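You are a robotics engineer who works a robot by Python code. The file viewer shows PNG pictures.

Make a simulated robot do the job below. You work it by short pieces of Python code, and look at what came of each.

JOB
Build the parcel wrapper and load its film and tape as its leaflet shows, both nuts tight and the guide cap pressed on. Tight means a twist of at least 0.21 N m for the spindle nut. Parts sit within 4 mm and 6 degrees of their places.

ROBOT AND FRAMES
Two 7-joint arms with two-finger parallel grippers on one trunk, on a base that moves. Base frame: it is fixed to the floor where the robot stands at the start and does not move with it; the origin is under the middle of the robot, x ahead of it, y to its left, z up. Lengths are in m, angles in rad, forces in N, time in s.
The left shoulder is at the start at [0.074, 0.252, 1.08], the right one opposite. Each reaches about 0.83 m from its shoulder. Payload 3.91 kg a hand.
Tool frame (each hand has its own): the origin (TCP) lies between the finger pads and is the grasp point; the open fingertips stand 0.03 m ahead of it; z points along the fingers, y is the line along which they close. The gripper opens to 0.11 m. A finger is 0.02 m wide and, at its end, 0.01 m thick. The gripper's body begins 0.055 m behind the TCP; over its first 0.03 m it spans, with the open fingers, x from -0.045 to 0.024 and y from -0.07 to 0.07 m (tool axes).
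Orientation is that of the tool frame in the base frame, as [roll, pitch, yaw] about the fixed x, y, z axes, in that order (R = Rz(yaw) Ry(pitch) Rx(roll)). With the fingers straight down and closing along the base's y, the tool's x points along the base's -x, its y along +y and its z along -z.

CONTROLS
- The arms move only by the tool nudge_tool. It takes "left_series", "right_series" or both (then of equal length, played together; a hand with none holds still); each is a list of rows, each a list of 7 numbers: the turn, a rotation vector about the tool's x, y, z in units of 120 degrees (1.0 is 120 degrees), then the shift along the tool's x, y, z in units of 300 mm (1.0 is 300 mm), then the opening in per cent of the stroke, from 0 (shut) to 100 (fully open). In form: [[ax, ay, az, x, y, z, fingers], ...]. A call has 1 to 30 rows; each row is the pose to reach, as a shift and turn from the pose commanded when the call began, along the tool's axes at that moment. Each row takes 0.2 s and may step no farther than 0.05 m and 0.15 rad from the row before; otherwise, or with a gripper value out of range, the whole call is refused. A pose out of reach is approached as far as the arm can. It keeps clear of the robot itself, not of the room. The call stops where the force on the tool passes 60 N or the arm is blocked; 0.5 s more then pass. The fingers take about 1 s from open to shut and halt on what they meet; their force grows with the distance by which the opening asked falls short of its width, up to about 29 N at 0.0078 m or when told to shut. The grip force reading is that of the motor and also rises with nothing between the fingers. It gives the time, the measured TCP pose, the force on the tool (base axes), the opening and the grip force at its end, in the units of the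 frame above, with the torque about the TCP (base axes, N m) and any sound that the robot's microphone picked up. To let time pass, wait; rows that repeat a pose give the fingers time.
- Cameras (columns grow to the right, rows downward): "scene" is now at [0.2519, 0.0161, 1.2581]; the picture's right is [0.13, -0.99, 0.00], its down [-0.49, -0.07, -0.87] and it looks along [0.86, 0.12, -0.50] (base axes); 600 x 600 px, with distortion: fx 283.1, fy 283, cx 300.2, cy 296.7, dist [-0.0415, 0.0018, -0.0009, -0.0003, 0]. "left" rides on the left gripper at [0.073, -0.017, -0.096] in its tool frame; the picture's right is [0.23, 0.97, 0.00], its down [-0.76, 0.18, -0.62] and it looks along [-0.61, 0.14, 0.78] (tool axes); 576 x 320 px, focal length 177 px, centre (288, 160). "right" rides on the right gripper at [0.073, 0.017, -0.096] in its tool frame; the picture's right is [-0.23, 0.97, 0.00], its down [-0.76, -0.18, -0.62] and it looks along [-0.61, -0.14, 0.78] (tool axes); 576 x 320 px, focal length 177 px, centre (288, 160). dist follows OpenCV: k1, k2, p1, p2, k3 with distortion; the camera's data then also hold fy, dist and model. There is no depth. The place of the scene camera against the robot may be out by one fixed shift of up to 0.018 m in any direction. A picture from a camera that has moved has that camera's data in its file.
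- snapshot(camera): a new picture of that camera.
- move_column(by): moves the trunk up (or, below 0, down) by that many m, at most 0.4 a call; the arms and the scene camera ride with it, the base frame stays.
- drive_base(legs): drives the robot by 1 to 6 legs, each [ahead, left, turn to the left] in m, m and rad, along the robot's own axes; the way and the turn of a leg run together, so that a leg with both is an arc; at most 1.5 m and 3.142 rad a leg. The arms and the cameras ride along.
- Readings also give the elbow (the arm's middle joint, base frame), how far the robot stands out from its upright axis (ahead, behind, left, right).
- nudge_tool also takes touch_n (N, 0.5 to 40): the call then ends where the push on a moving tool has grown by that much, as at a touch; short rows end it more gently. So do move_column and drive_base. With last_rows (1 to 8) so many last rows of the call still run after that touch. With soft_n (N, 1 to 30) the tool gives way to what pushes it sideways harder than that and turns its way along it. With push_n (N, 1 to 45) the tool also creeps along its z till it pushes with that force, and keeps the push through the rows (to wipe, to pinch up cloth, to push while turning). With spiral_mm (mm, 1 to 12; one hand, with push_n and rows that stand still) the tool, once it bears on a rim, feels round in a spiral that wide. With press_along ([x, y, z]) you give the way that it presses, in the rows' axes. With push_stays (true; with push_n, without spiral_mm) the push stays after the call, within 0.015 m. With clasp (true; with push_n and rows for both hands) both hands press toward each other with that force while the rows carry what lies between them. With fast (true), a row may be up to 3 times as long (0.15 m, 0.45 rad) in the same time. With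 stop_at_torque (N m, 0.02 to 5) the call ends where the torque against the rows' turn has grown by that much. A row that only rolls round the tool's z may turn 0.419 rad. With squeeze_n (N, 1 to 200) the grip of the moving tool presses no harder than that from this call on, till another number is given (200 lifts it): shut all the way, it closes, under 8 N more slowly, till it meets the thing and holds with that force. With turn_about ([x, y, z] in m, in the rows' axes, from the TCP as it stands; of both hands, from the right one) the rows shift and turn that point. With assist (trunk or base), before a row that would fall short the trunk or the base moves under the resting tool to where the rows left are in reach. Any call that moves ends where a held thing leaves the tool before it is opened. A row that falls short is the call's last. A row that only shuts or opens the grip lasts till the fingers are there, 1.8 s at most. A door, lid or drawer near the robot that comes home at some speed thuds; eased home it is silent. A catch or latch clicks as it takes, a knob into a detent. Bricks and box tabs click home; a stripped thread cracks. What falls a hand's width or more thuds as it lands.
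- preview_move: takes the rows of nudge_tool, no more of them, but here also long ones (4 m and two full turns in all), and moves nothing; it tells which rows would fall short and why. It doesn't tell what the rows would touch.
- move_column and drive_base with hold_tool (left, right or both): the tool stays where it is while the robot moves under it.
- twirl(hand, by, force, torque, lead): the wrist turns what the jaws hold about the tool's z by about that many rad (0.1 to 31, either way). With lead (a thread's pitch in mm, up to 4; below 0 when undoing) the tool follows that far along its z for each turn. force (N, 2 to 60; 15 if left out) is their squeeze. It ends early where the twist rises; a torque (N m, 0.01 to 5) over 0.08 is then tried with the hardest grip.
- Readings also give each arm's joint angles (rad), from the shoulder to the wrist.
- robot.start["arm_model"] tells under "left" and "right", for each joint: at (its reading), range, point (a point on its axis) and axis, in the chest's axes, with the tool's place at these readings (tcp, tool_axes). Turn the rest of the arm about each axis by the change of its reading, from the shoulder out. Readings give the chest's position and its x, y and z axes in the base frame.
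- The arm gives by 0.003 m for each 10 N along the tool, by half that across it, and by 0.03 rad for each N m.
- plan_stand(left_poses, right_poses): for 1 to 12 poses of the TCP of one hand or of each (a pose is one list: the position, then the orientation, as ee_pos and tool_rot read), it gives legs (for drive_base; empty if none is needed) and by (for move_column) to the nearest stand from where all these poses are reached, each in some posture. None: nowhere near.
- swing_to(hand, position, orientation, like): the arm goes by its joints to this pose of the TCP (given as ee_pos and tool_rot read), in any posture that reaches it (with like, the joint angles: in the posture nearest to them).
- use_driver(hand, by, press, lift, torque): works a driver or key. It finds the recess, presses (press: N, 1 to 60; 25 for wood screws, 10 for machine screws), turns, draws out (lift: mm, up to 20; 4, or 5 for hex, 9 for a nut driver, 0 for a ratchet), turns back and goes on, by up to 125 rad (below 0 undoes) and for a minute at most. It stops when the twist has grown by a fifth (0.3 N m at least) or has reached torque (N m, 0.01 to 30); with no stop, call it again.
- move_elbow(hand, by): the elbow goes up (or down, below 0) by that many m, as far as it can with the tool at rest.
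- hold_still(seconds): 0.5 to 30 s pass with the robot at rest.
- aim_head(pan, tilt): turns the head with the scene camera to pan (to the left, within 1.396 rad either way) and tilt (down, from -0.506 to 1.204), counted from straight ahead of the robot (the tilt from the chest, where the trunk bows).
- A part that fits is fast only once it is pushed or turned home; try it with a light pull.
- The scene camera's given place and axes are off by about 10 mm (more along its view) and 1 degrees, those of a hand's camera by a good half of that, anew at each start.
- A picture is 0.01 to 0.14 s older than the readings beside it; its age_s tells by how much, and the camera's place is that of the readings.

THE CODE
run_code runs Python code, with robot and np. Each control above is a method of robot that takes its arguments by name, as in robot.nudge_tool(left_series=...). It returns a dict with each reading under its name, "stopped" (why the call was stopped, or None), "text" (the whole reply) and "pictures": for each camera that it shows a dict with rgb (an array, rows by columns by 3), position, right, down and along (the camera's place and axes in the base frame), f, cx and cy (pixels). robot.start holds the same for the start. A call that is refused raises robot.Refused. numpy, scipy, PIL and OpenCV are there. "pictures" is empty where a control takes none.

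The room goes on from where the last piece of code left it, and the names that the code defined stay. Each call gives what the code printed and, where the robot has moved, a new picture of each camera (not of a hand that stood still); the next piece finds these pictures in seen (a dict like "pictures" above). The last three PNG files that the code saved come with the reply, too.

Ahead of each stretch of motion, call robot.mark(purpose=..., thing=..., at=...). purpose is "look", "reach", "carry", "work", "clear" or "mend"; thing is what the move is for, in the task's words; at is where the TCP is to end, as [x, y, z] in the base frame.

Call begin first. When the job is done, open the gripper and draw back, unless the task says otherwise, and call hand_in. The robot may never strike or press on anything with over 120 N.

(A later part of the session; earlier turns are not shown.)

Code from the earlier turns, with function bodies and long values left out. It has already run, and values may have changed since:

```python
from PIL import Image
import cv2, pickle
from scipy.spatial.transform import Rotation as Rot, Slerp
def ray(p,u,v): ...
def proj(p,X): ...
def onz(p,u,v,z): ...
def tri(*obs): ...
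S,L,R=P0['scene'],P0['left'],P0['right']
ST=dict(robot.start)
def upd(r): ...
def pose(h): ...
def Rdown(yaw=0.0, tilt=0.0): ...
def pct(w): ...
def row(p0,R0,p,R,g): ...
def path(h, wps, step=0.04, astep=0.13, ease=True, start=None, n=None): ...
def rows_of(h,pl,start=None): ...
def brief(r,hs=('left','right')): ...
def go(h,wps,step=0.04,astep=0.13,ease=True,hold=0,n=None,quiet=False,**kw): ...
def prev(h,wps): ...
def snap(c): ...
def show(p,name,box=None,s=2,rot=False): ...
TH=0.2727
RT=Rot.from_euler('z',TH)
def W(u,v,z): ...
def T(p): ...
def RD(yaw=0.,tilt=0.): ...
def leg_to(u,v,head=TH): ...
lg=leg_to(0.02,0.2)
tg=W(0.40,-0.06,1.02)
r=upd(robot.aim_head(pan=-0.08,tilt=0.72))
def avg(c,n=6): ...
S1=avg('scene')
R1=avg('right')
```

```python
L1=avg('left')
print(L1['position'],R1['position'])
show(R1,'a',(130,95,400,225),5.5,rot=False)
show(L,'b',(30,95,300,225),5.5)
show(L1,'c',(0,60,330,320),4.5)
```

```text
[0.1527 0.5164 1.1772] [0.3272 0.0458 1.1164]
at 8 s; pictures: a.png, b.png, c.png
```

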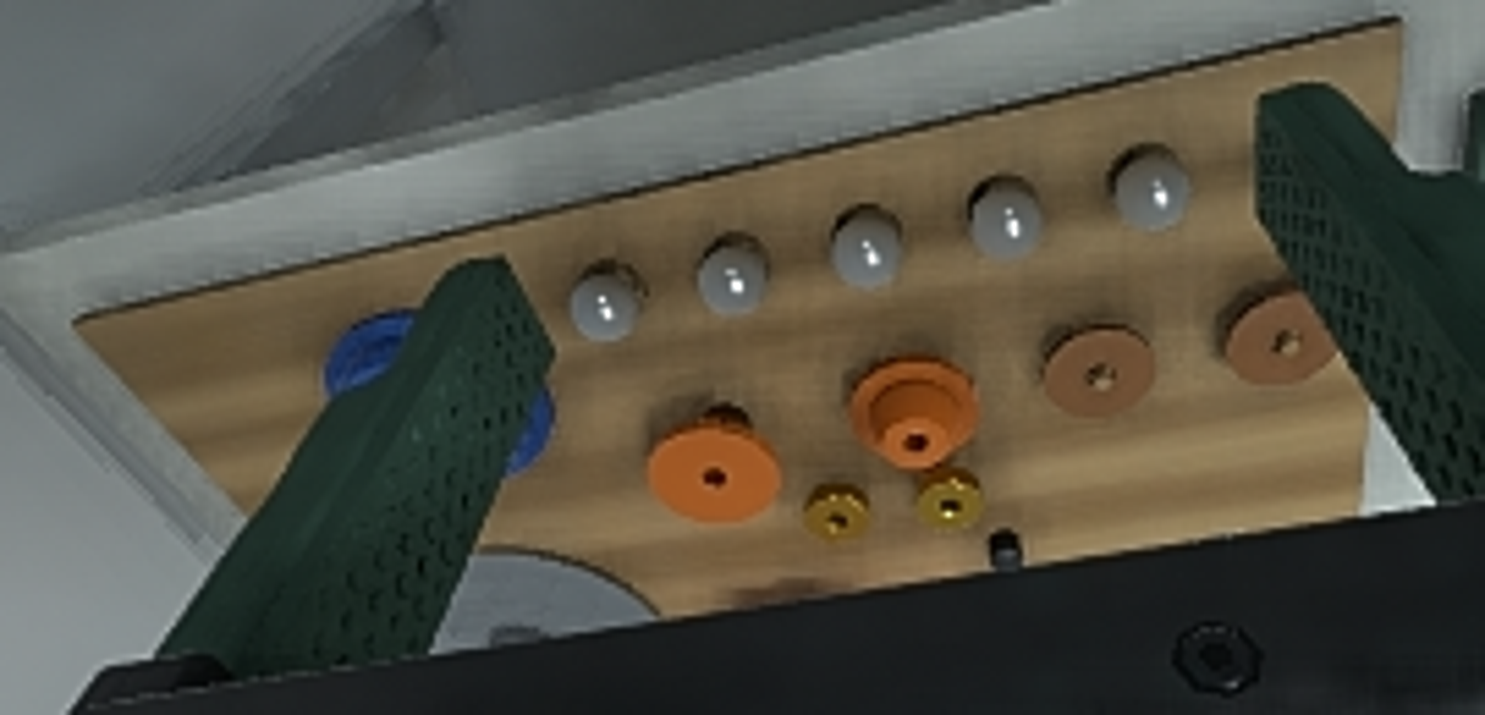

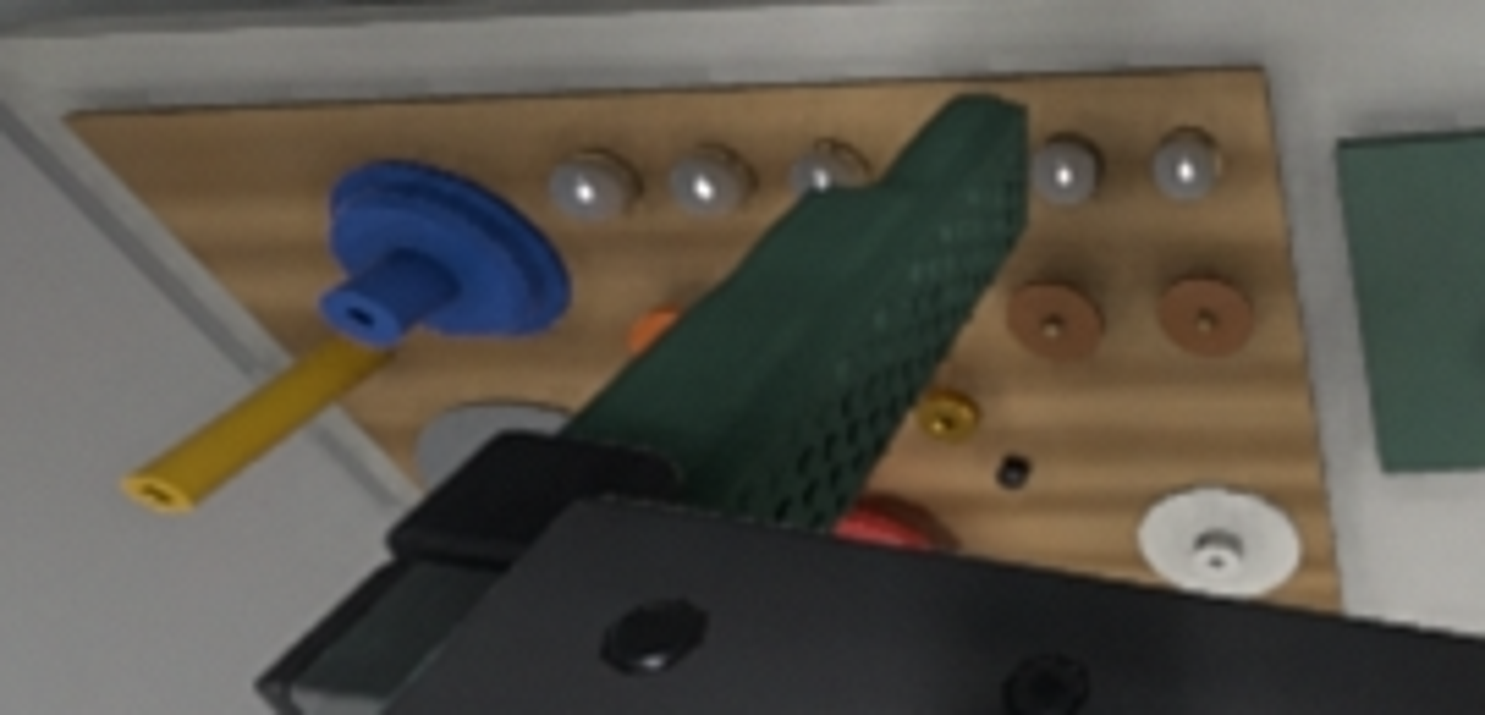

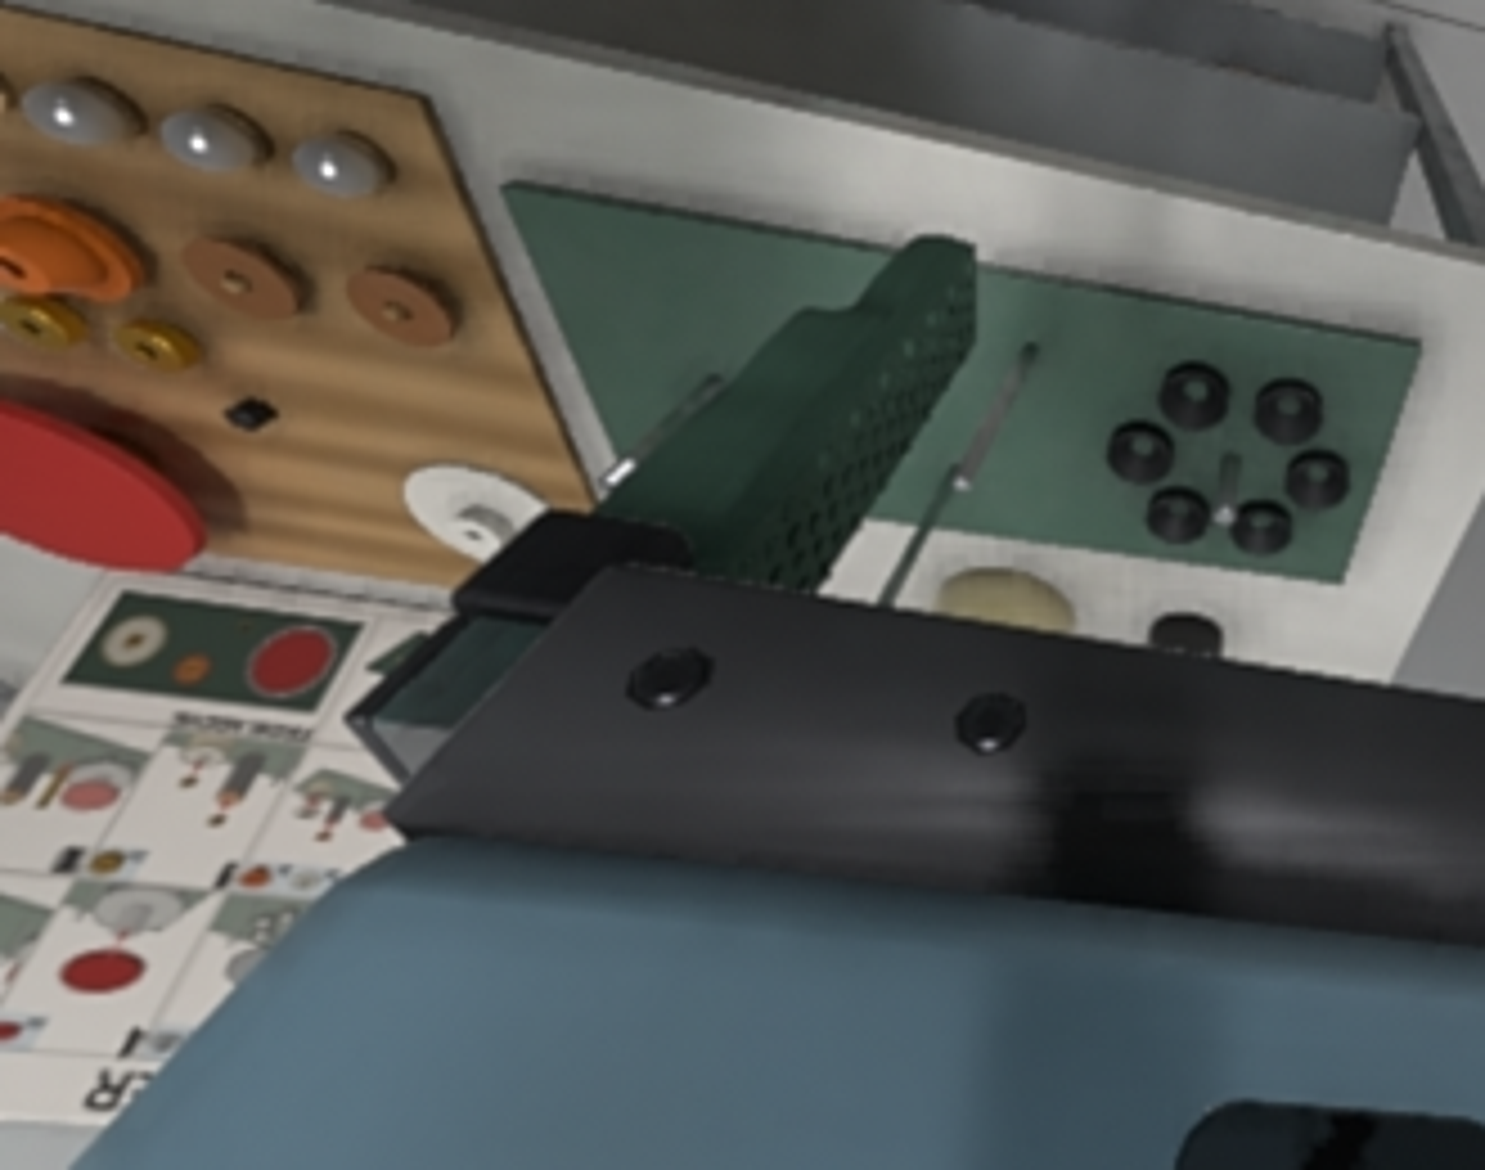

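```python
from scipy.optimize import least_squares
from scipy.ndimage import map_coordinates, gaussian_filter
CAL={c:np.zeros(6) for c in('scene','left','right')}
VIEWS={}
def addview(n,cam,p):
    p=dict(p);p['cam']=cam;p['name']=n;p['st']={k:ST[k] for k in('left_ee_pos','left_tool_rot','right_ee_pos','right_tool_rot','left_width','right_width','robot x, y, heading')};VIEWS[n]=p;return p
def cal(p,c=None):
    # corrected camera, in the TABLE frame
    c=CAL[p['cam']] if c is None else c
    M=np.array([p['right'],p['down'],p['along']]).T
    U_,_,V_=np.linalg.svd(M);M=U_@V_
    q=dict(p);pos=p['position']+M@c[:3];M=RT.inv().as_matrix()@M@Rot.from_rotvec(c[3:6]).as_matrix()
    q['position']=T(pos);q['right'],q['down'],q['along']=M.T
    return q
OBS=[]
def obs(view,box,s,d,sig=0.5):
    for k,(x,y) in d.items(): OBS.append((view,k,box[0]+x/s,box[1]+y/s,sig))
addview('S1','scene',S1);addview('R1','right',R1);addview('L0','left',L);addview('L1','left',L1);addview('R0','right',R);addview('S0','scene',S)
obs('S1',(300,245),5,dict(b1=(293,676),b2=(439,661),b3=(580,644),b4=(716,629),b6=(979,596),w1=(253,492),w2=(435,472),cA=(636,422),cB=(837,404),n1=(552,355),n2=(667,347),wh=(212,207),bl=(1189,421),tFL=(212,803)))
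obs('S1',(30,245),5,dict(FL=(20,890),BL=(262,441),BR=(1368,326),FR=(1461,714),pT=(349,521),gT=(599,487),fT=(792,206),tT=(1198,345),gB=(715,703),fB=(879,470),tB=(1213,514)))
obs('R1',(130,95),5.5,dict(b1=(1151,192),b2=(1006,223),b3=(868,252),b4=(733,279),b5=(605,305),w1=(1290,347),w2=(1103,379),cA=(916,442),cB=(714,477),n1=(950,505),n2=(838,520),tFL=(1400,20),tFR=(75,323)))
obs('L0',(30,95),5.5,dict(b1=(1186,171),b2=(1065,174),b5=(706,186),b6=(591,190),w1=(1207,326),w2=(1053,328),n1=(946,421),wh=(1217,561),bl=(360,316),tFL=(1264,70),tFR=(67,118),FR=(1338,150),BR=(1384,471)))
obs('L1',(0,60),4.5,dict(b1=(335,166),b2=(206,139),b3=(72,113),w1=(394,311),w2=(234,284),n1=(150,351),n2=(35,325),cA=(10,267),wh=(473,534),tFL=(424,98),FR=(503,190),FL=(1420,350),BL=(1341,583),gT=(961,484),gB=(1030,351),pT=(1224,515)))
show(R,'a',(220,90,576,200),4.2)
show(R1,'b',(380,60,576,230),6)
show(L,'c',(265,95,495,225),6)
```

```text
at 8 s; pictures: a.png, b.png, c.png
```

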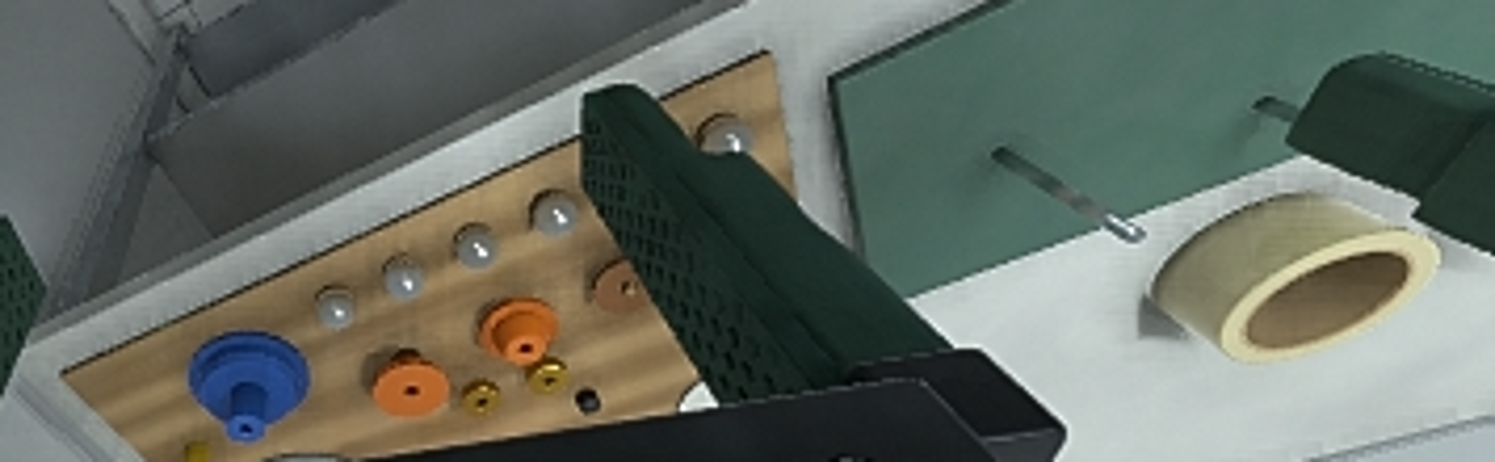

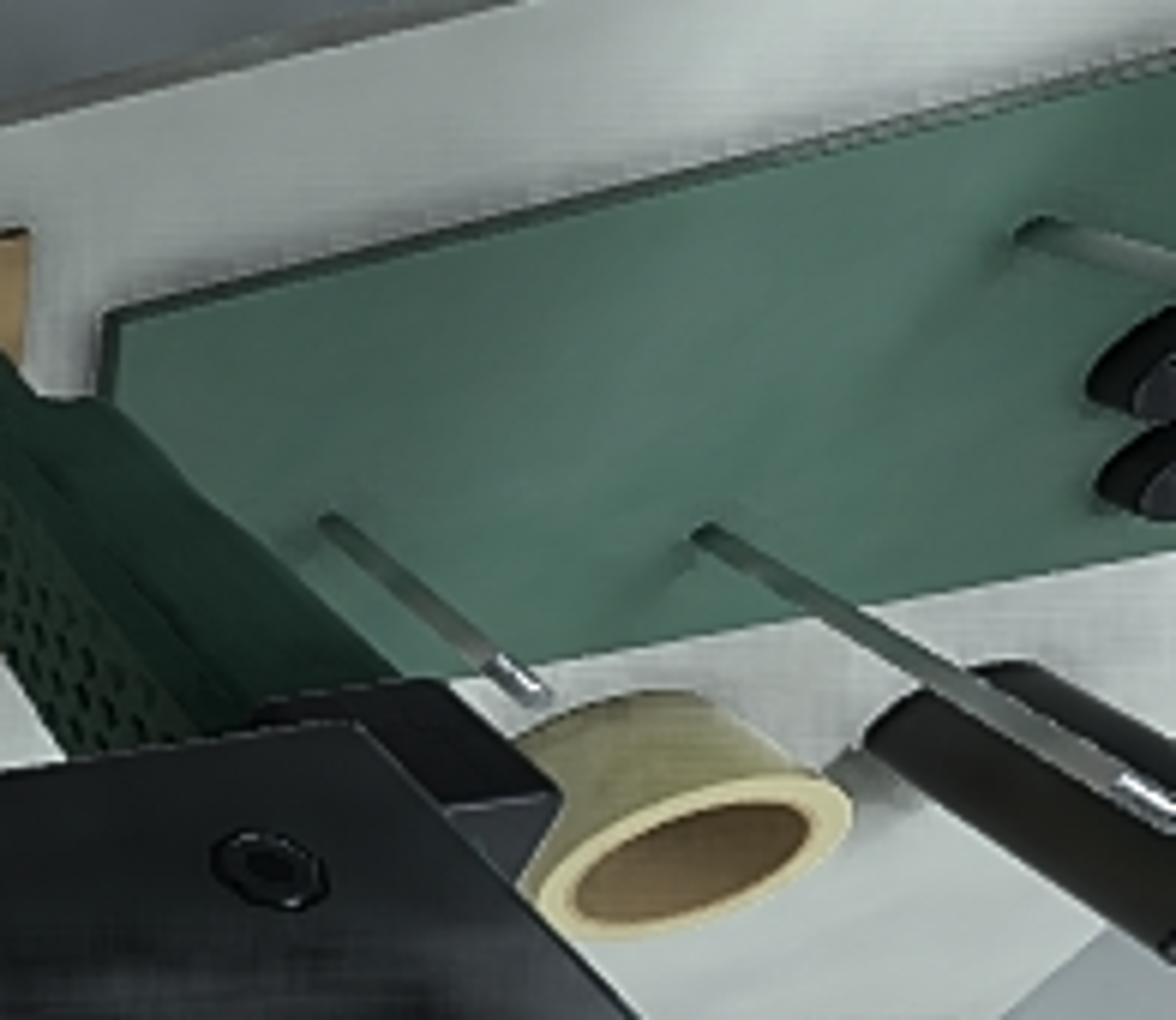

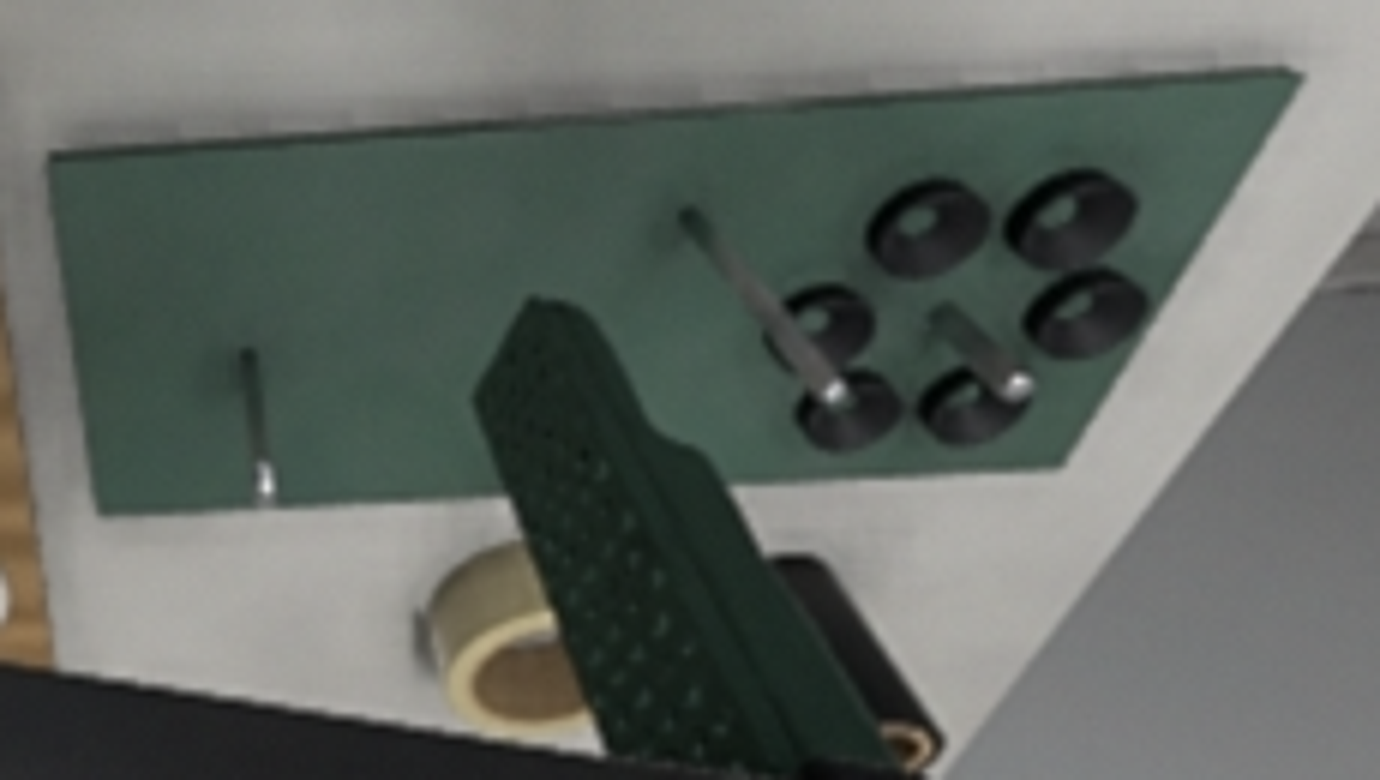

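```python
obs('R0',(220,90),4.2,dict(b3=(555,215),b4=(476,248),b5=(404,279),b6=(336,309),cA=(526,348),cB=(410,390),n1=(549,380),n2=(481,399),bl=(246,428),w2=(629,288),tFL=(769,53),tFR=(62,375),FR=(836,83),tB=(1001,156),tT=(1134,235),fB=(1266,106)))
obs('R1',(380,60),6,dict(FR=(120,324),tB=(330,523),tT=(541,697),fB=(705,535),gB=(1035,233)))
obs('L0',(265,95),6,dict(FL=(1303,78),BL=(1064,464),gB=(690,217),gT=(834,394),pT=(1017,385),tB=(248,357),tT=(266,498)))
PTS={}
def solveBA(verbose=True):
    names=sorted({o[1] for o in OBS if sum(1 for q in OBS if q[1]==o[1])>=2})
    O=[o for o in OBS if o[1] in names]
    X0=[tri(*[(cal(VIEWS[o[0]]),o[2],o[3]) for o in O if o[1]==n])[0] for n in names]
    cams=list(CAL);idx={n:i for i,n in enumerate(names)}
    sg={'scene':np.array([.012]*3+[.017]*3),'left':np.array([.004]*3+[.008]*3),'right':np.array([.004]*3+[.008]*3)}
    def f(x):
        C={c:x[6*i:6*i+6] for i,c in enumerate(cams)};X=x[18:].reshape(-1,3)
        cv={v:cal(VIEWS[v],C[VIEWS[v]['cam']]) for v in {o[0] for o in O}}
        r=[(proj(cv[o[0]],X[idx[o[1]]])-o[2:4])/o[4] for o in O]
        return np.concatenate(r+[C[c]/sg[c] for c in cams])
    s=least_squares(f,np.concatenate([CAL[c] for c in cams]+X0),loss='soft_l1',f_scale=1.5,x_scale=0.001)
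    cov=np.linalg.inv(s.jac.T@s.jac);sd=np.sqrt(np.diag(cov))
    for i,c in enumerate(cams): CAL[c]=s.x[6*i:6*i+6];print(c,CAL[c],sd[6*i:6*i+6])
    for n in names:
        PTS[n]=s.x[18+3*idx[n]:21+3*idx[n]]
        if verbose: print(n,PTS[n],sd[18+3*idx[n]:21+3*idx[n]])
    r=s.fun[:2*len(O)].reshape(-1,2)*np.array([o[4] for o in O])[:,None];print('rms px',np.sqrt((r**2).mean()))
    for o,e in zip(O,r):
        if np.abs(e).max()>0.9: print('  big',o[:2],e)
solveBA()
```

```text
scene [0.0171 0.0018 0.0027 0.0054 0.0218 0.018 ] [0.0027 0.0036 0.0025 0.0062 0.0041 0.0024]
left [-0.0023 -0.0002 -0.0016  0.0006 -0.0012 -0.0104] [0.0024 0.0027 0.0027 0.0052 0.0035 0.0021]
right [-0.0001  0.0003  0.0013  0.0027 -0.0092  0.0043] [0.0028 0.0029 0.0029 0.0039 0.0043 0.0029]
BL [0.6695 0.5731 0.8168] [0.0038 0.0039 0.0042]
BR [0.688  0.1288 0.8176] [0.0418 0.0058 0.0408]
FL [0.4858 0.5659 0.8155] [0.0028 0.0033 0.0038]
FR [0.5051 0.1205 0.814 ] [0.003  0.0027 0.0034]
b1 [0.5258 0.0251 0.7896] [0.0051 0.0078 0.0085]
b2 [ 0.521  -0.0201  0.7983] [0.0073 0.0143 0.0124]
b3 [ 0.5079 -0.042   0.8228] [0.0036 0.0032 0.0039]
b4 [ 0.5396 -0.1253  0.7706] [0.0311 0.0343 0.0512]
b5 [ 0.5133 -0.1485  0.8166] [0.0081 0.0122 0.0145]
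b6 [ 0.5073 -0.1882  0.8252] [0.0039 0.004  0.0045]
bl [ 0.542  -0.2763  0.8649] [0.0043 0.0049 0.0044]
cA [ 0.5819 -0.0874  0.8453] [0.0039 0.0031 0.0037]
cB [ 0.5819 -0.1689  0.8451] [0.0046 0.0038 0.0046]
fB [0.6294 0.3236 0.8182] [0.0033 0.0035 0.0036]
gB [0.5333 0.3649 0.8173] [0.0024 0.003  0.0032]
gT [0.5337 0.3651 0.926 ] [0.0027 0.0029 0.0032]
n1 [ 0.6397 -0.0841  0.825 ] [0.0042 0.0033 0.0038]
n2 [ 0.6374 -0.1336  0.8246] [0.0043 0.0035 0.0039]
pT [0.5826 0.4819 0.8641] [0.003  0.0033 0.0036]
tB [0.5939 0.1973 0.819 ] [0.0034 0.0031 0.0036]
tFL [0.4731 0.0935 0.8069] [0.003  0.0026 0.0035]
tFR [ 0.4753 -0.3985  0.8114] [0.0041 0.0066 0.0055]
tT [0.5917 0.1969 0.9063] [0.0033 0.003  0.0033]
w1 [0.5806 0.0559 0.8284] [0.0035 0.0029 0.0035]
w2 [ 0.5815 -0.0139  0.8281] [0.0037 0.003  0.0036]
wh [0.7454 0.0332 0.8281] [0.0048 0.0036 0.0041]
rms px 3.0890804217647774
  big ('S1', 'b1') [13.2229 -0.7823]
  big ('S1', 'b2') [10.2707 -0.8257]
  big ('R1', 'b1') [ 3.9129 -1.0784]
  big ('R1', 'b2') [ 8.7419 -2.1063]
  big ('R1', 'b3') [23.45   -4.4516]
  big ('R1', 'b4') [12.2034 -2.1797]
  big ('R1', 'b5') [19.7497 -2.9085]
  big ('L0', 'b1') [-9.4374  0.4296]
  big ('L0', 'b2') [-7.3017  0.3326]
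  big ('L1', 'b1') [ 1.4914 -0.2804]
  big ('L1', 'b2') [ 0.9545 -0.1178]
  big ('R0', 'b3') [-0.9401  0.5154]
  big ('R0', 'b4') [-10.872   2.44 ]
  big ('R0', 'b5') [-2.6429  1.2876]
at 8 s; pictures: none, as the robot has not moved
```

```python
OBS[:]=[(o[0],'b%d'%(int(o[1][1])+1))+o[2:] if o[0]=='R1' and o[1] in('b1','b2','b3','b4','b5') else o for o in OBS]
solveBA()
c=cal(VIEWS['S1'])
def at(c,box,s,x,y,z): return onz(c,box[0]+x/s,box[1]+y/s,z)
bb,bc=(300,245),(30,245)
print('cups',[at(c,bc,5,x,y,0.826)[:2] for x,y in[(556,571),(516,482),(372,498),(251,603),(277,708),(440,690)]])
for zz in (0.83,0.84,0.85):
    print('red',zz,at(c,bb,5,500,140,zz),at(c,bb,5,795,180,zz),at(c,bb,5,615,70,zz),at(c,bb,5,690,240,zz))
print('grey',at(c,bb,5,790,195,0.815),at(c,bb,5,880,137,0.815),at(c,bb,5,1135,300,0.815),at(c,bb,5,1005,152,0.86))
print('white',at(c,bb,5,110,230,0.815),at(c,bb,5,310,232,0.815))
print('cap',at(c,bb,5,465,298,0.818))
print('film',at(c,bc,5,420,125,0.91),at(c,bc,5,568,95,0.91),at(c,bc,5,578,285,0.81))
print('tape',at(c,bc,5,730,200,0.858),at(c,bc,5,965,165,0.858))
print('yellow',at(cal(VIEWS['R0']),(220,90),4.2,197,452,0.812),at(cal(VIEWS['L0']),(30,95),5.5,157,493,0.912))
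print('leaflet',[at(c,(262,135),8,x,y,0.808) for x,y in[(135,1065),(1350,985)]])
```

```text
scene [0.0152 0.0031 0.002  0.0042 0.021  0.0161] [0.0026 0.0036 0.0025 0.0061 0.0038 0.0023]
left [-0.0002 -0.0011 -0.0016  0.0035 -0.0004 -0.0126] [0.0023 0.0027 0.0027 0.0052 0.0033 0.0019]
right [-0.0016  0.0017  0.0015  0.0076 -0.0052 -0.0007] [0.0028 0.0029 0.0029 0.0038 0.0039 0.0027]
BL [0.6665 0.5751 0.8157] [0.0038 0.0038 0.0042]
BR [0.6777 0.1323 0.8248] [0.0393 0.0054 0.0385]
FL [0.483  0.5675 0.8149] [0.0027 0.0031 0.0038]
FR [0.5041 0.1219 0.8122] [0.0029 0.0025 0.0033]
b1 [0.5049 0.0614 0.8233] [0.0031 0.0027 0.0036]
b2 [0.5053 0.0109 0.8226] [0.0032 0.0026 0.0035]
b3 [ 0.5057 -0.0386  0.8232] [0.0033 0.0028 0.0036]
b4 [ 0.5072 -0.0886  0.8211] [0.0037 0.003  0.0043]
b5 [ 0.5065 -0.138   0.8237] [0.0037 0.0033 0.0044]
b6 [ 0.5074 -0.1877  0.8228] [0.0037 0.0037 0.0044]
bl [ 0.5422 -0.2754  0.8632] [0.0041 0.0047 0.0044]
cA [ 0.5817 -0.0865  0.8438] [0.0038 0.0031 0.0037]
cB [ 0.5828 -0.1686  0.8428] [0.0044 0.0037 0.0045]
fB [0.6279 0.3263 0.8165] [0.0032 0.0034 0.0036]
gB [0.5312 0.367  0.816 ] [0.0024 0.0028 0.0032]
gT [0.5316 0.3672 0.9251] [0.0026 0.0027 0.0032]
n1 [ 0.6393 -0.0827  0.8235] [0.004  0.0031 0.0038]
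n2 [ 0.6372 -0.1323  0.8233] [0.0042 0.0034 0.0039]
pT [0.5801 0.4839 0.8631] [0.0029 0.0031 0.0036]
tB [0.5935 0.1998 0.8165] [0.0033 0.0029 0.0036]
tFL [0.4722 0.0947 0.8049] [0.0029 0.0025 0.0034]
tFR [ 0.476  -0.3981  0.8105] [0.0039 0.0063 0.0053]
tT [0.5917 0.1994 0.904 ] [0.0032 0.0028 0.0033]
w1 [0.5802 0.0572 0.8265] [0.0034 0.0027 0.0035]
w2 [ 0.581  -0.0126  0.8265] [0.0036 0.0028 0.0036]
wh [0.7436 0.036  0.8271] [0.0046 0.0034 0.0041]
rms px 0.19075068464283568
cups [array([0.5828, 0.4304]), array([0.6261, 0.4581]), array([0.6233, 0.5099]), array([0.5784, 0.5341]), array([0.5347, 0.5061]), array([0.537 , 0.4543])]
red 0.83 [ 0.7759 -0.1122  0.83  ] [ 0.7312 -0.2399  0.83  ] [ 0.8285 -0.1948  0.83  ] [ 0.6951 -0.1692  0.83  ]
red 0.84 [ 0.763  -0.1048  0.84  ] [ 0.7193 -0.2292  0.84  ] [ 0.8143 -0.1853  0.84  ] [ 0.6841 -0.1603  0.84  ]
red 0.85 [ 0.75   -0.0973  0.85  ] [ 0.7075 -0.2186  0.85  ] [ 0.8    -0.1758  0.85  ] [ 0.6732 -0.1514  0.85  ]
grey [ 0.7381 -0.2471  0.815 ] [ 0.778  -0.3191  0.815 ] [ 0.6502 -0.3654  0.815 ] [ 0.7051 -0.3157  0.86  ]
white [0.7468 0.0818 0.815 ] [ 0.7357 -0.0092  0.815 ]
cap [ 0.6816 -0.0628  0.818 ]
film [0.7418 0.5014 0.91  ] [0.7566 0.4483 0.91  ] [0.7564 0.4789 0.81  ]
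tape [0.7484 0.3965 0.858 ] [0.7624 0.2992 0.858 ]
yellow [ 0.5967 -0.357   0.812 ] [ 0.5908 -0.3512  0.912 ]
leaflet [array([0.8575, 0.1752, 0.808 ]), array([ 0.8619, -0.2391,  0.808 ])]
at 8 s; pictures: none, as the robot has not moved
```

```python
def circ(c,r,n=72,a0=0,a1=360):
    a=np.radians(np.linspace(a0,a1,n));return np.array(c)+r*np.stack([np.cos(a),np.sin(a),0*a],1)
def overlay(p,name,box,s,curves=(),pts=(),rot=False,gain=1.0,gamma=1.0):
    c=cal(p);a=(255*np.clip(gain*p['rgb']/255.,0,1)**gamma).astype(np.uint8)
    im=np.array(Image.fromarray(a).crop(box).resize((int((box[2]-box[0])*s),int((box[3]-box[1])*s)),Image.BICUBIC))
    cols=[(0,255,0),(0,255,255),(255,0,255),(255,255,0),(255,128,0)]
    for i,cv_ in enumerate(curves):
        q=(proj(c,cv_)-box[:2])*s
        for x,y in q:
            if np.isfinite(x) and abs(x)<1e4 and abs(y)<1e4: cv2.circle(im,(int(x*16),int(y*16)),16,cols[i%5],-1,cv2.LINE_AA,4)
    for X in pts:
        x,y=(proj(c,X)-box[:2])*s;cv2.drawMarker(im,(int(round(x)),int(round(y))),(255,0,0),cv2.MARKER_CROSS,12,1)
    im=Image.fromarray(im)
    if rot: im=im.rotate(180)
    im.save(name+'.png')
def fitcirc(items,x0,fix=()):
    # items: (view, array of uv on the rim); horizontal circle x,y,z,r
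    x0=np.array(x0,float);fr=[i for i in range(4) if i not in fix]
    cs=[(cal(VIEWS[v]) if isinstance(v,str) else cal(v),np.array(uv,float)) for v,uv in items]
    def f(y):
        x=x0.copy();x[fr]=y;out=[]
        for c,uv in cs:
            q=proj(c,circ(x[:3],x[3],721));t=np.gradient(q,axis=0);t/=np.linalg.norm(t,axis=1)[:,None]
            for w in uv:
                i=np.argmin(((q-w)**2).sum(1));out.append(t[i,0]*(w-q[i])[1]-t[i,1]*(w-q[i])[0])
        return np.array(out)
    s=least_squares(f,x0[fr],x_scale=0.001,diff_step=1e-4,loss='soft_l1',f_scale=0.4);x=x0.copy();x[fr]=s.x
    return x,float(np.sqrt((s.fun**2).mean()))
def uvs(box,s,l): return np.array(l,float)/s+box[:2]
overlay(VIEWS['S1'],'a',(385,250,525,320),10,gamma=0.7)
overlay(VIEWS['L1'],'b',(0,135,80,205),12,gamma=0.7,rot=False)
```

```text
at 8 s; pictures: a.png, b.png
```

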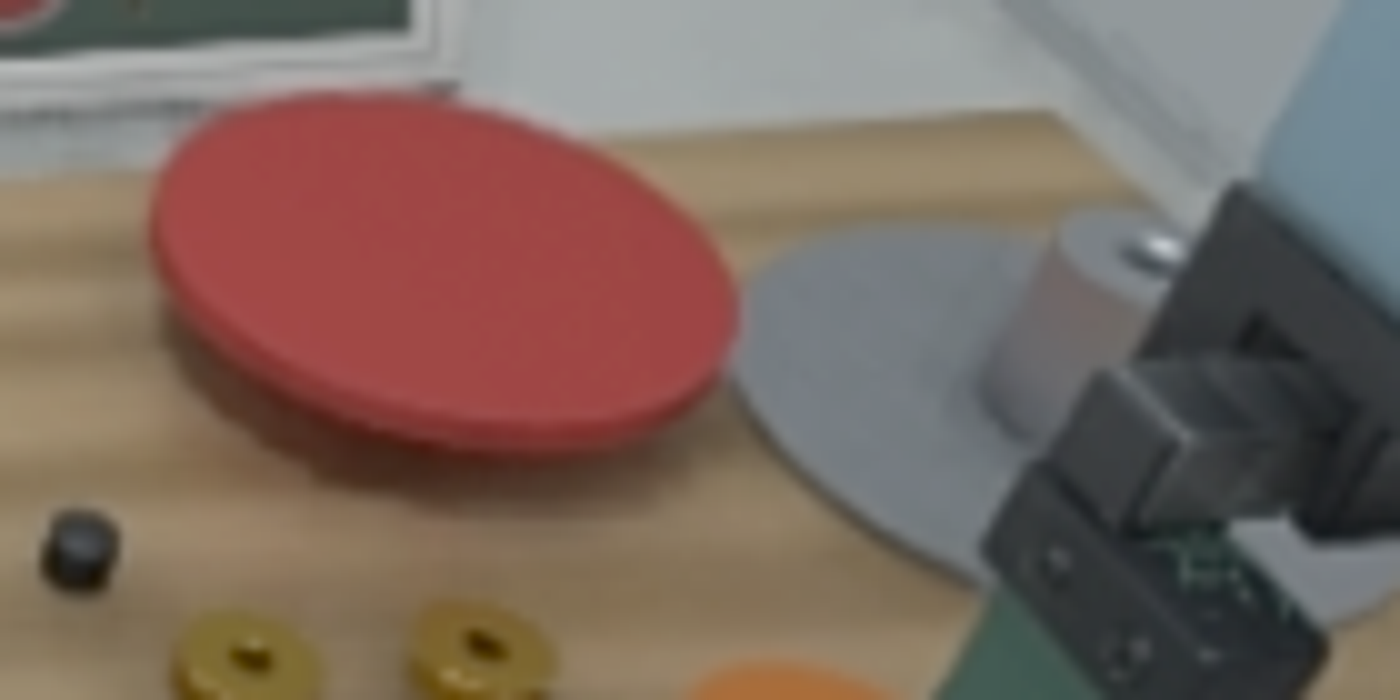

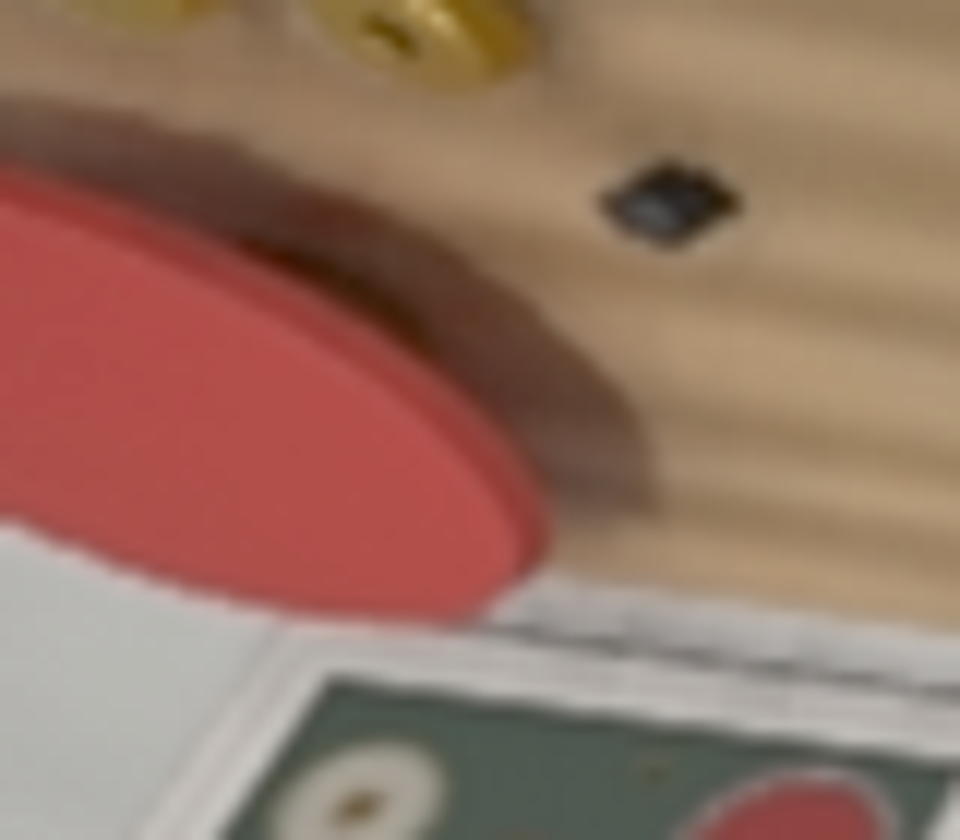

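```python
red=fitcirc([('S1',uvs((385,250),10,[(157,190),(220,115),(340,91),(480,111),(620,170),(710,245),(741,310),(705,375),(620,412),(520,422),(400,400),(280,352),(190,280)])),
 ('L1',uvs((0,135),12,[(0,205),(150,250),(300,320),(430,415),(520,530),(500,595),(420,623),(250,607),(100,568),(10,525)]))],[0.738,-0.165,0.845,0.065])
print(red)
c=cal(VIEWS['S1'])
print(fitcirc([('S1',uvs((385,250),10,[(745,290),(800,245),(900,222),(1020,235),(738,370),(800,455),(880,525),(970,578),(1340,625),(1395,595)]))],[0.71,-0.31,0.814,0.07],fix=(2,)))
print(onz(c,385+54,250+45.6,0.84),onz(c,385+54,250+45.6,0.835))
```

```text
(array([ 0.7426, -0.1654,  0.8464,  0.0638]), 0.41090369854552417)
(array([ 0.7044, -0.3152,  0.814 ,  0.075 ]), 0.2100131814449163)
[ 0.6757 -0.1584  0.84  ] [ 0.681  -0.1628  0.835 ]
at 8 s; pictures: none, as the robot has not moved
```

```python
def P6(u,v,z,yaw=0.,tilt=0.): return [float(x) for x in W(u,v,z)]+[float(x) for x in RD(yaw,tilt).as_euler('xyz')]
def stand(**kw):
    try:
        r=robot.plan_stand(**kw);print(r['text'].replace('\n',' | ')[:400]);return r
    except robot.Refused as e: print('refused',e)
for zz in(0,0.1,0.2,0.3): print(zz,RT.apply(onz(cal(VIEWS['R0']),250,5,zz)))
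stand(right_poses=[P6(0.505,0.061,0.85),P6(0.507,-0.188,0.85),P6(0.623,0.51,0.855,0.4),P6(0.578,0.534,0.855,0.4),P6(0.623,0.51,1.0,0.4)])
stand(right_poses=[P6(0.505,0.061,0.85),P6(0.507,-0.188,0.85),P6(0.623,0.51,0.855,0.4),P6(0.578,0.534,0.855,0.4),P6(0.623,0.51,1.0,0.4),P6(0.704,-0.315,0.87,-0.4)])
stand(right_poses=[P6(0.704,-0.315,0.87,-0.4),P6(0.704,-0.315,0.95,-0.4)])
stand(left_poses=[P6(0.505,0.061,0.85),P6(0.507,-0.188,0.85),P6(0.623,0.51,0.855,0.),P6(0.623,0.51,1.0,0.)])
for v in (0.2,0.3,0.4):
    prev('right',[(W(0.55,v,0.86),RD(0.4))])
```

```text
0 [ 0.1175 -0.1832  0.    ]
0.1 [ 0.1266 -0.1683  0.1   ]
0.2 [ 0.1356 -0.1534  0.2   ]
0.3 [ 0.1447 -0.1385  0.3   ]
legs: [[0.075, 0.225, 0.0], [0.0, 0.0, 0.262]] | by: 0.0
legs: [[0.15, 0.075, 0.0], [0.0, 0.0, 0.262]] | by: 0.1
legs: [[0.15, -0.075, 0.0]] | by: 0.0
legs: [[0.15, -0.225, 0.0]] | by: 0.0
every row is in reach
every row is in reach
right hand would fall short: row 1 (row 1: the arm would meet the robot's body; short by 0.052 m and 0.035 rad; no clear posture reaches the last pose from here; it does with the base 0.071 m ahead and 0.071 to the left; it does with the tool turned by [0.262, -0.035, 0.0] rad about the base axes; with assist the robot looks for a place from which the rows are in reach)
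at 8 s; pictures: scene
```

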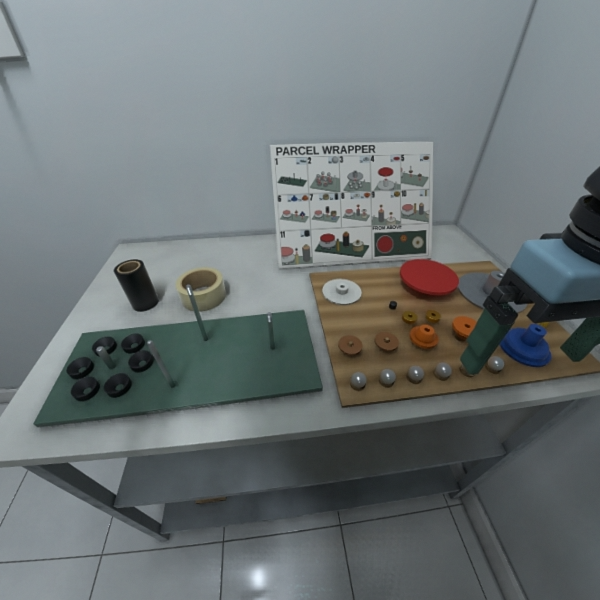

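```python
def robT():
    x,y,h=ST['robot x, y, heading'];return T([x,y,0])[:2],h-TH
def virt(h,stand_,wps,dh=0.):
    # preview as if the robot stood at stand_ (u,v) with heading TH+dh
    (p,hh)=robT();Rr=Rot.from_euler('z',hh-dh)
    out=[]
    for w in wps:
        q=Rr.apply(np.array(w[0],float)-[*stand_,0])+[*p,0];out.append((W(*q),Rr*w[1]))
    p0,R0=pose(h)
    r=robot.preview_move(**{h+'_series':[row(p0,R0,a,b,100) for a,b in out]});return r['text']
for st in[(0.13,0.36),(0.13,0.42),(0.16,0.38)]:
    print('stand',st)
    for nm,w in dict(b1=((0.505,0.061,0.85),RD()),b6=((0.507,-0.188,0.85),RD()),c3=((0.623,0.51,0.855),RD(0.3)),c4=((0.578,0.534,0.855),RD(0.3)),c5=((0.535,0.506,0.855),RD(0.3)),c5h=((0.535,0.506,0.98),RD(0.3)),
        grey=((0.704,-0.315,0.87),RD(-0.4)),blue=((0.542,-0.275,0.87),RD(-0.3)),yel=((0.59,-0.35,0.91),RD(-0.4)),wh=((0.744,0.036,0.85),RD()),tape=((0.755,0.348,0.88),RD(0.3)),film=((0.628,0.326,1.09),RD(0.3))).items():
        print('  ',nm,virt('right',st,[w])[:260])
```

```text
stand (0.13, 0.36)
   b1 every row is in reach
   b6 every row is in reach
   c3 every row is in reach
   c4 every row is in reach
   c5 every row is in reach
   c5h every row is in reach
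   grey right hand would fall short: row 1 (row 1: joint 7 at its end (1 is at the shoulder); short by 0.057 m and 0.035 rad; no clear posture reaches the last pose from here; it does with the base 0.1 m ahead and 0.0 to the left; it does with the tool turned by [-0.0
   blue every row is in reach
   yel right hand would fall short: row 1 (row 1: joint 7 at its end (1 is at the shoulder); short by 0.036 m and 0.017 rad; another posture of the arm reaches the last pose; with assist the robot looks for a place from which the rows are in reach)
   wh every row is in reach
   tape every row is in reach
   film every row is in reach
stand (0.13, 0.42)
   b1 every row is in reach
   b6 right hand would fall short: row 1 (row 1: joint 7 at its end (1 is at the shoulder); short by 0.036 m and 0.0 rad; another posture of the arm reaches the last pose; with assist the robot looks for a place from which the rows are in reach)
   c3 every row is in reach
   c4 every row is in reach
   c5 every row is in reach
   c5h every row is in reach
   grey right hand would fall short: row 1 (row 1: joint 7 at its end (1 is at the shoulder); short by 0.121 m and 0.087 rad; no clear posture reaches the last pose from here; it does with the base 0.071 m ahead and -0.071 to the left; with assist the robot looks for 
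   blue right hand would fall short: row 1 (row 1: joint 7 at its end (1 is at the shoulder); short by 0.04 m and 0.017 rad; another posture of the arm reaches the last pose; with assist the robot looks for a place from which the rows are in reach)
   yel right hand would fall short: row 1 (row 1: joint 7 at its end (1 is at the shoulder); short by 0.112 m and 0.087 rad; no clear posture reaches the last pose from here; it does with the base 0.1 m ahead and 0.0 to the left; it does with the tool turned by [-0.0
   wh every row is in reach
   tape every row is in reach
   film every row is in reach
stand (0.16, 0.38)
   b1 every row is in reach
   b6 every row is in reach
   c3 every row is in reach
   c4 every row is in reach
   c5 every row is in reach
   c5h every row is in reach
   grey right hand would fall short: row 1 (row 1: joint 7 at its end (1 is at the shoulder); short by 0.06 m and 0.035 rad; the last pose is in reach with the trunk moved by -0.05 m; with assist the robot looks for a place from which the rows are in reach)
   blue every row is in reach
   yel right hand would fall short: row 1 (row 1: joint 7 at its end (1 is at the shoulder); short by 0.054 m and 0.035 rad; another posture of the arm reaches the last pose; with assist the robot looks for a place from which the rows are in reach)
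   wh every row is in reach
   tape every row is in reach
   film every row is in reach
at 8 s; pictures: scene
```

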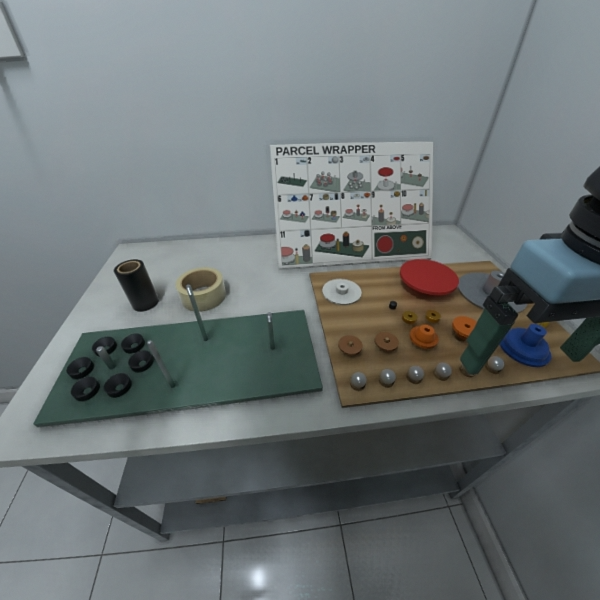

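```python
lg=leg_to(0.15,0.35);print(lg)
robot.mark(purpose='reach',thing='first ball',at=list(W(0.533,0.082,1.02)))
r=upd(robot.drive_base(legs=[lg]));brief(r);print(robT(),r['stands out'])
r=upd(robot.aim_head(pan=-0.08,tilt=0.95))
S2=addview('S2','scene',avg('scene'));R2=addview('R2','right',avg('right'));L2=addview('L2','left',avg('left'))
for v,n in((S2,'a'),(R2,'b'),(L2,'c')): overlay(v,n,(0,0,v['rgb'].shape[1],v['rgb'].shape[0]),2.5 if n!='a' else 2,pts=list(PTS.values()))
```

```text
[0.13207336298065506, 0.14196090625464935, 0.00269999999999998]
t=9.6 stopped=None
 left: [0.3032, 0.7262, 1.0836] rot [3.141, -0.001, -2.868] F [-0.6, 0.8, -0.3] M [0.0, -0.01, -0.03] w 0.1101 ff 0.1
 right: [0.4905, 0.2217, 1.0201] rot [3.138, 0.002, -2.863] F [-0.7, -0.8, 0.6] M [-0.01, 0.05, 0.05] w 0.11 ff 0.2
 stops so far: 1
(array([0.144 , 0.3532]), 0.0013000000000000234) [0.432, 0.308, 0.576, 0.603]
at 11 s; pictures: scene, right, left, a.png, b.png, c.png
```

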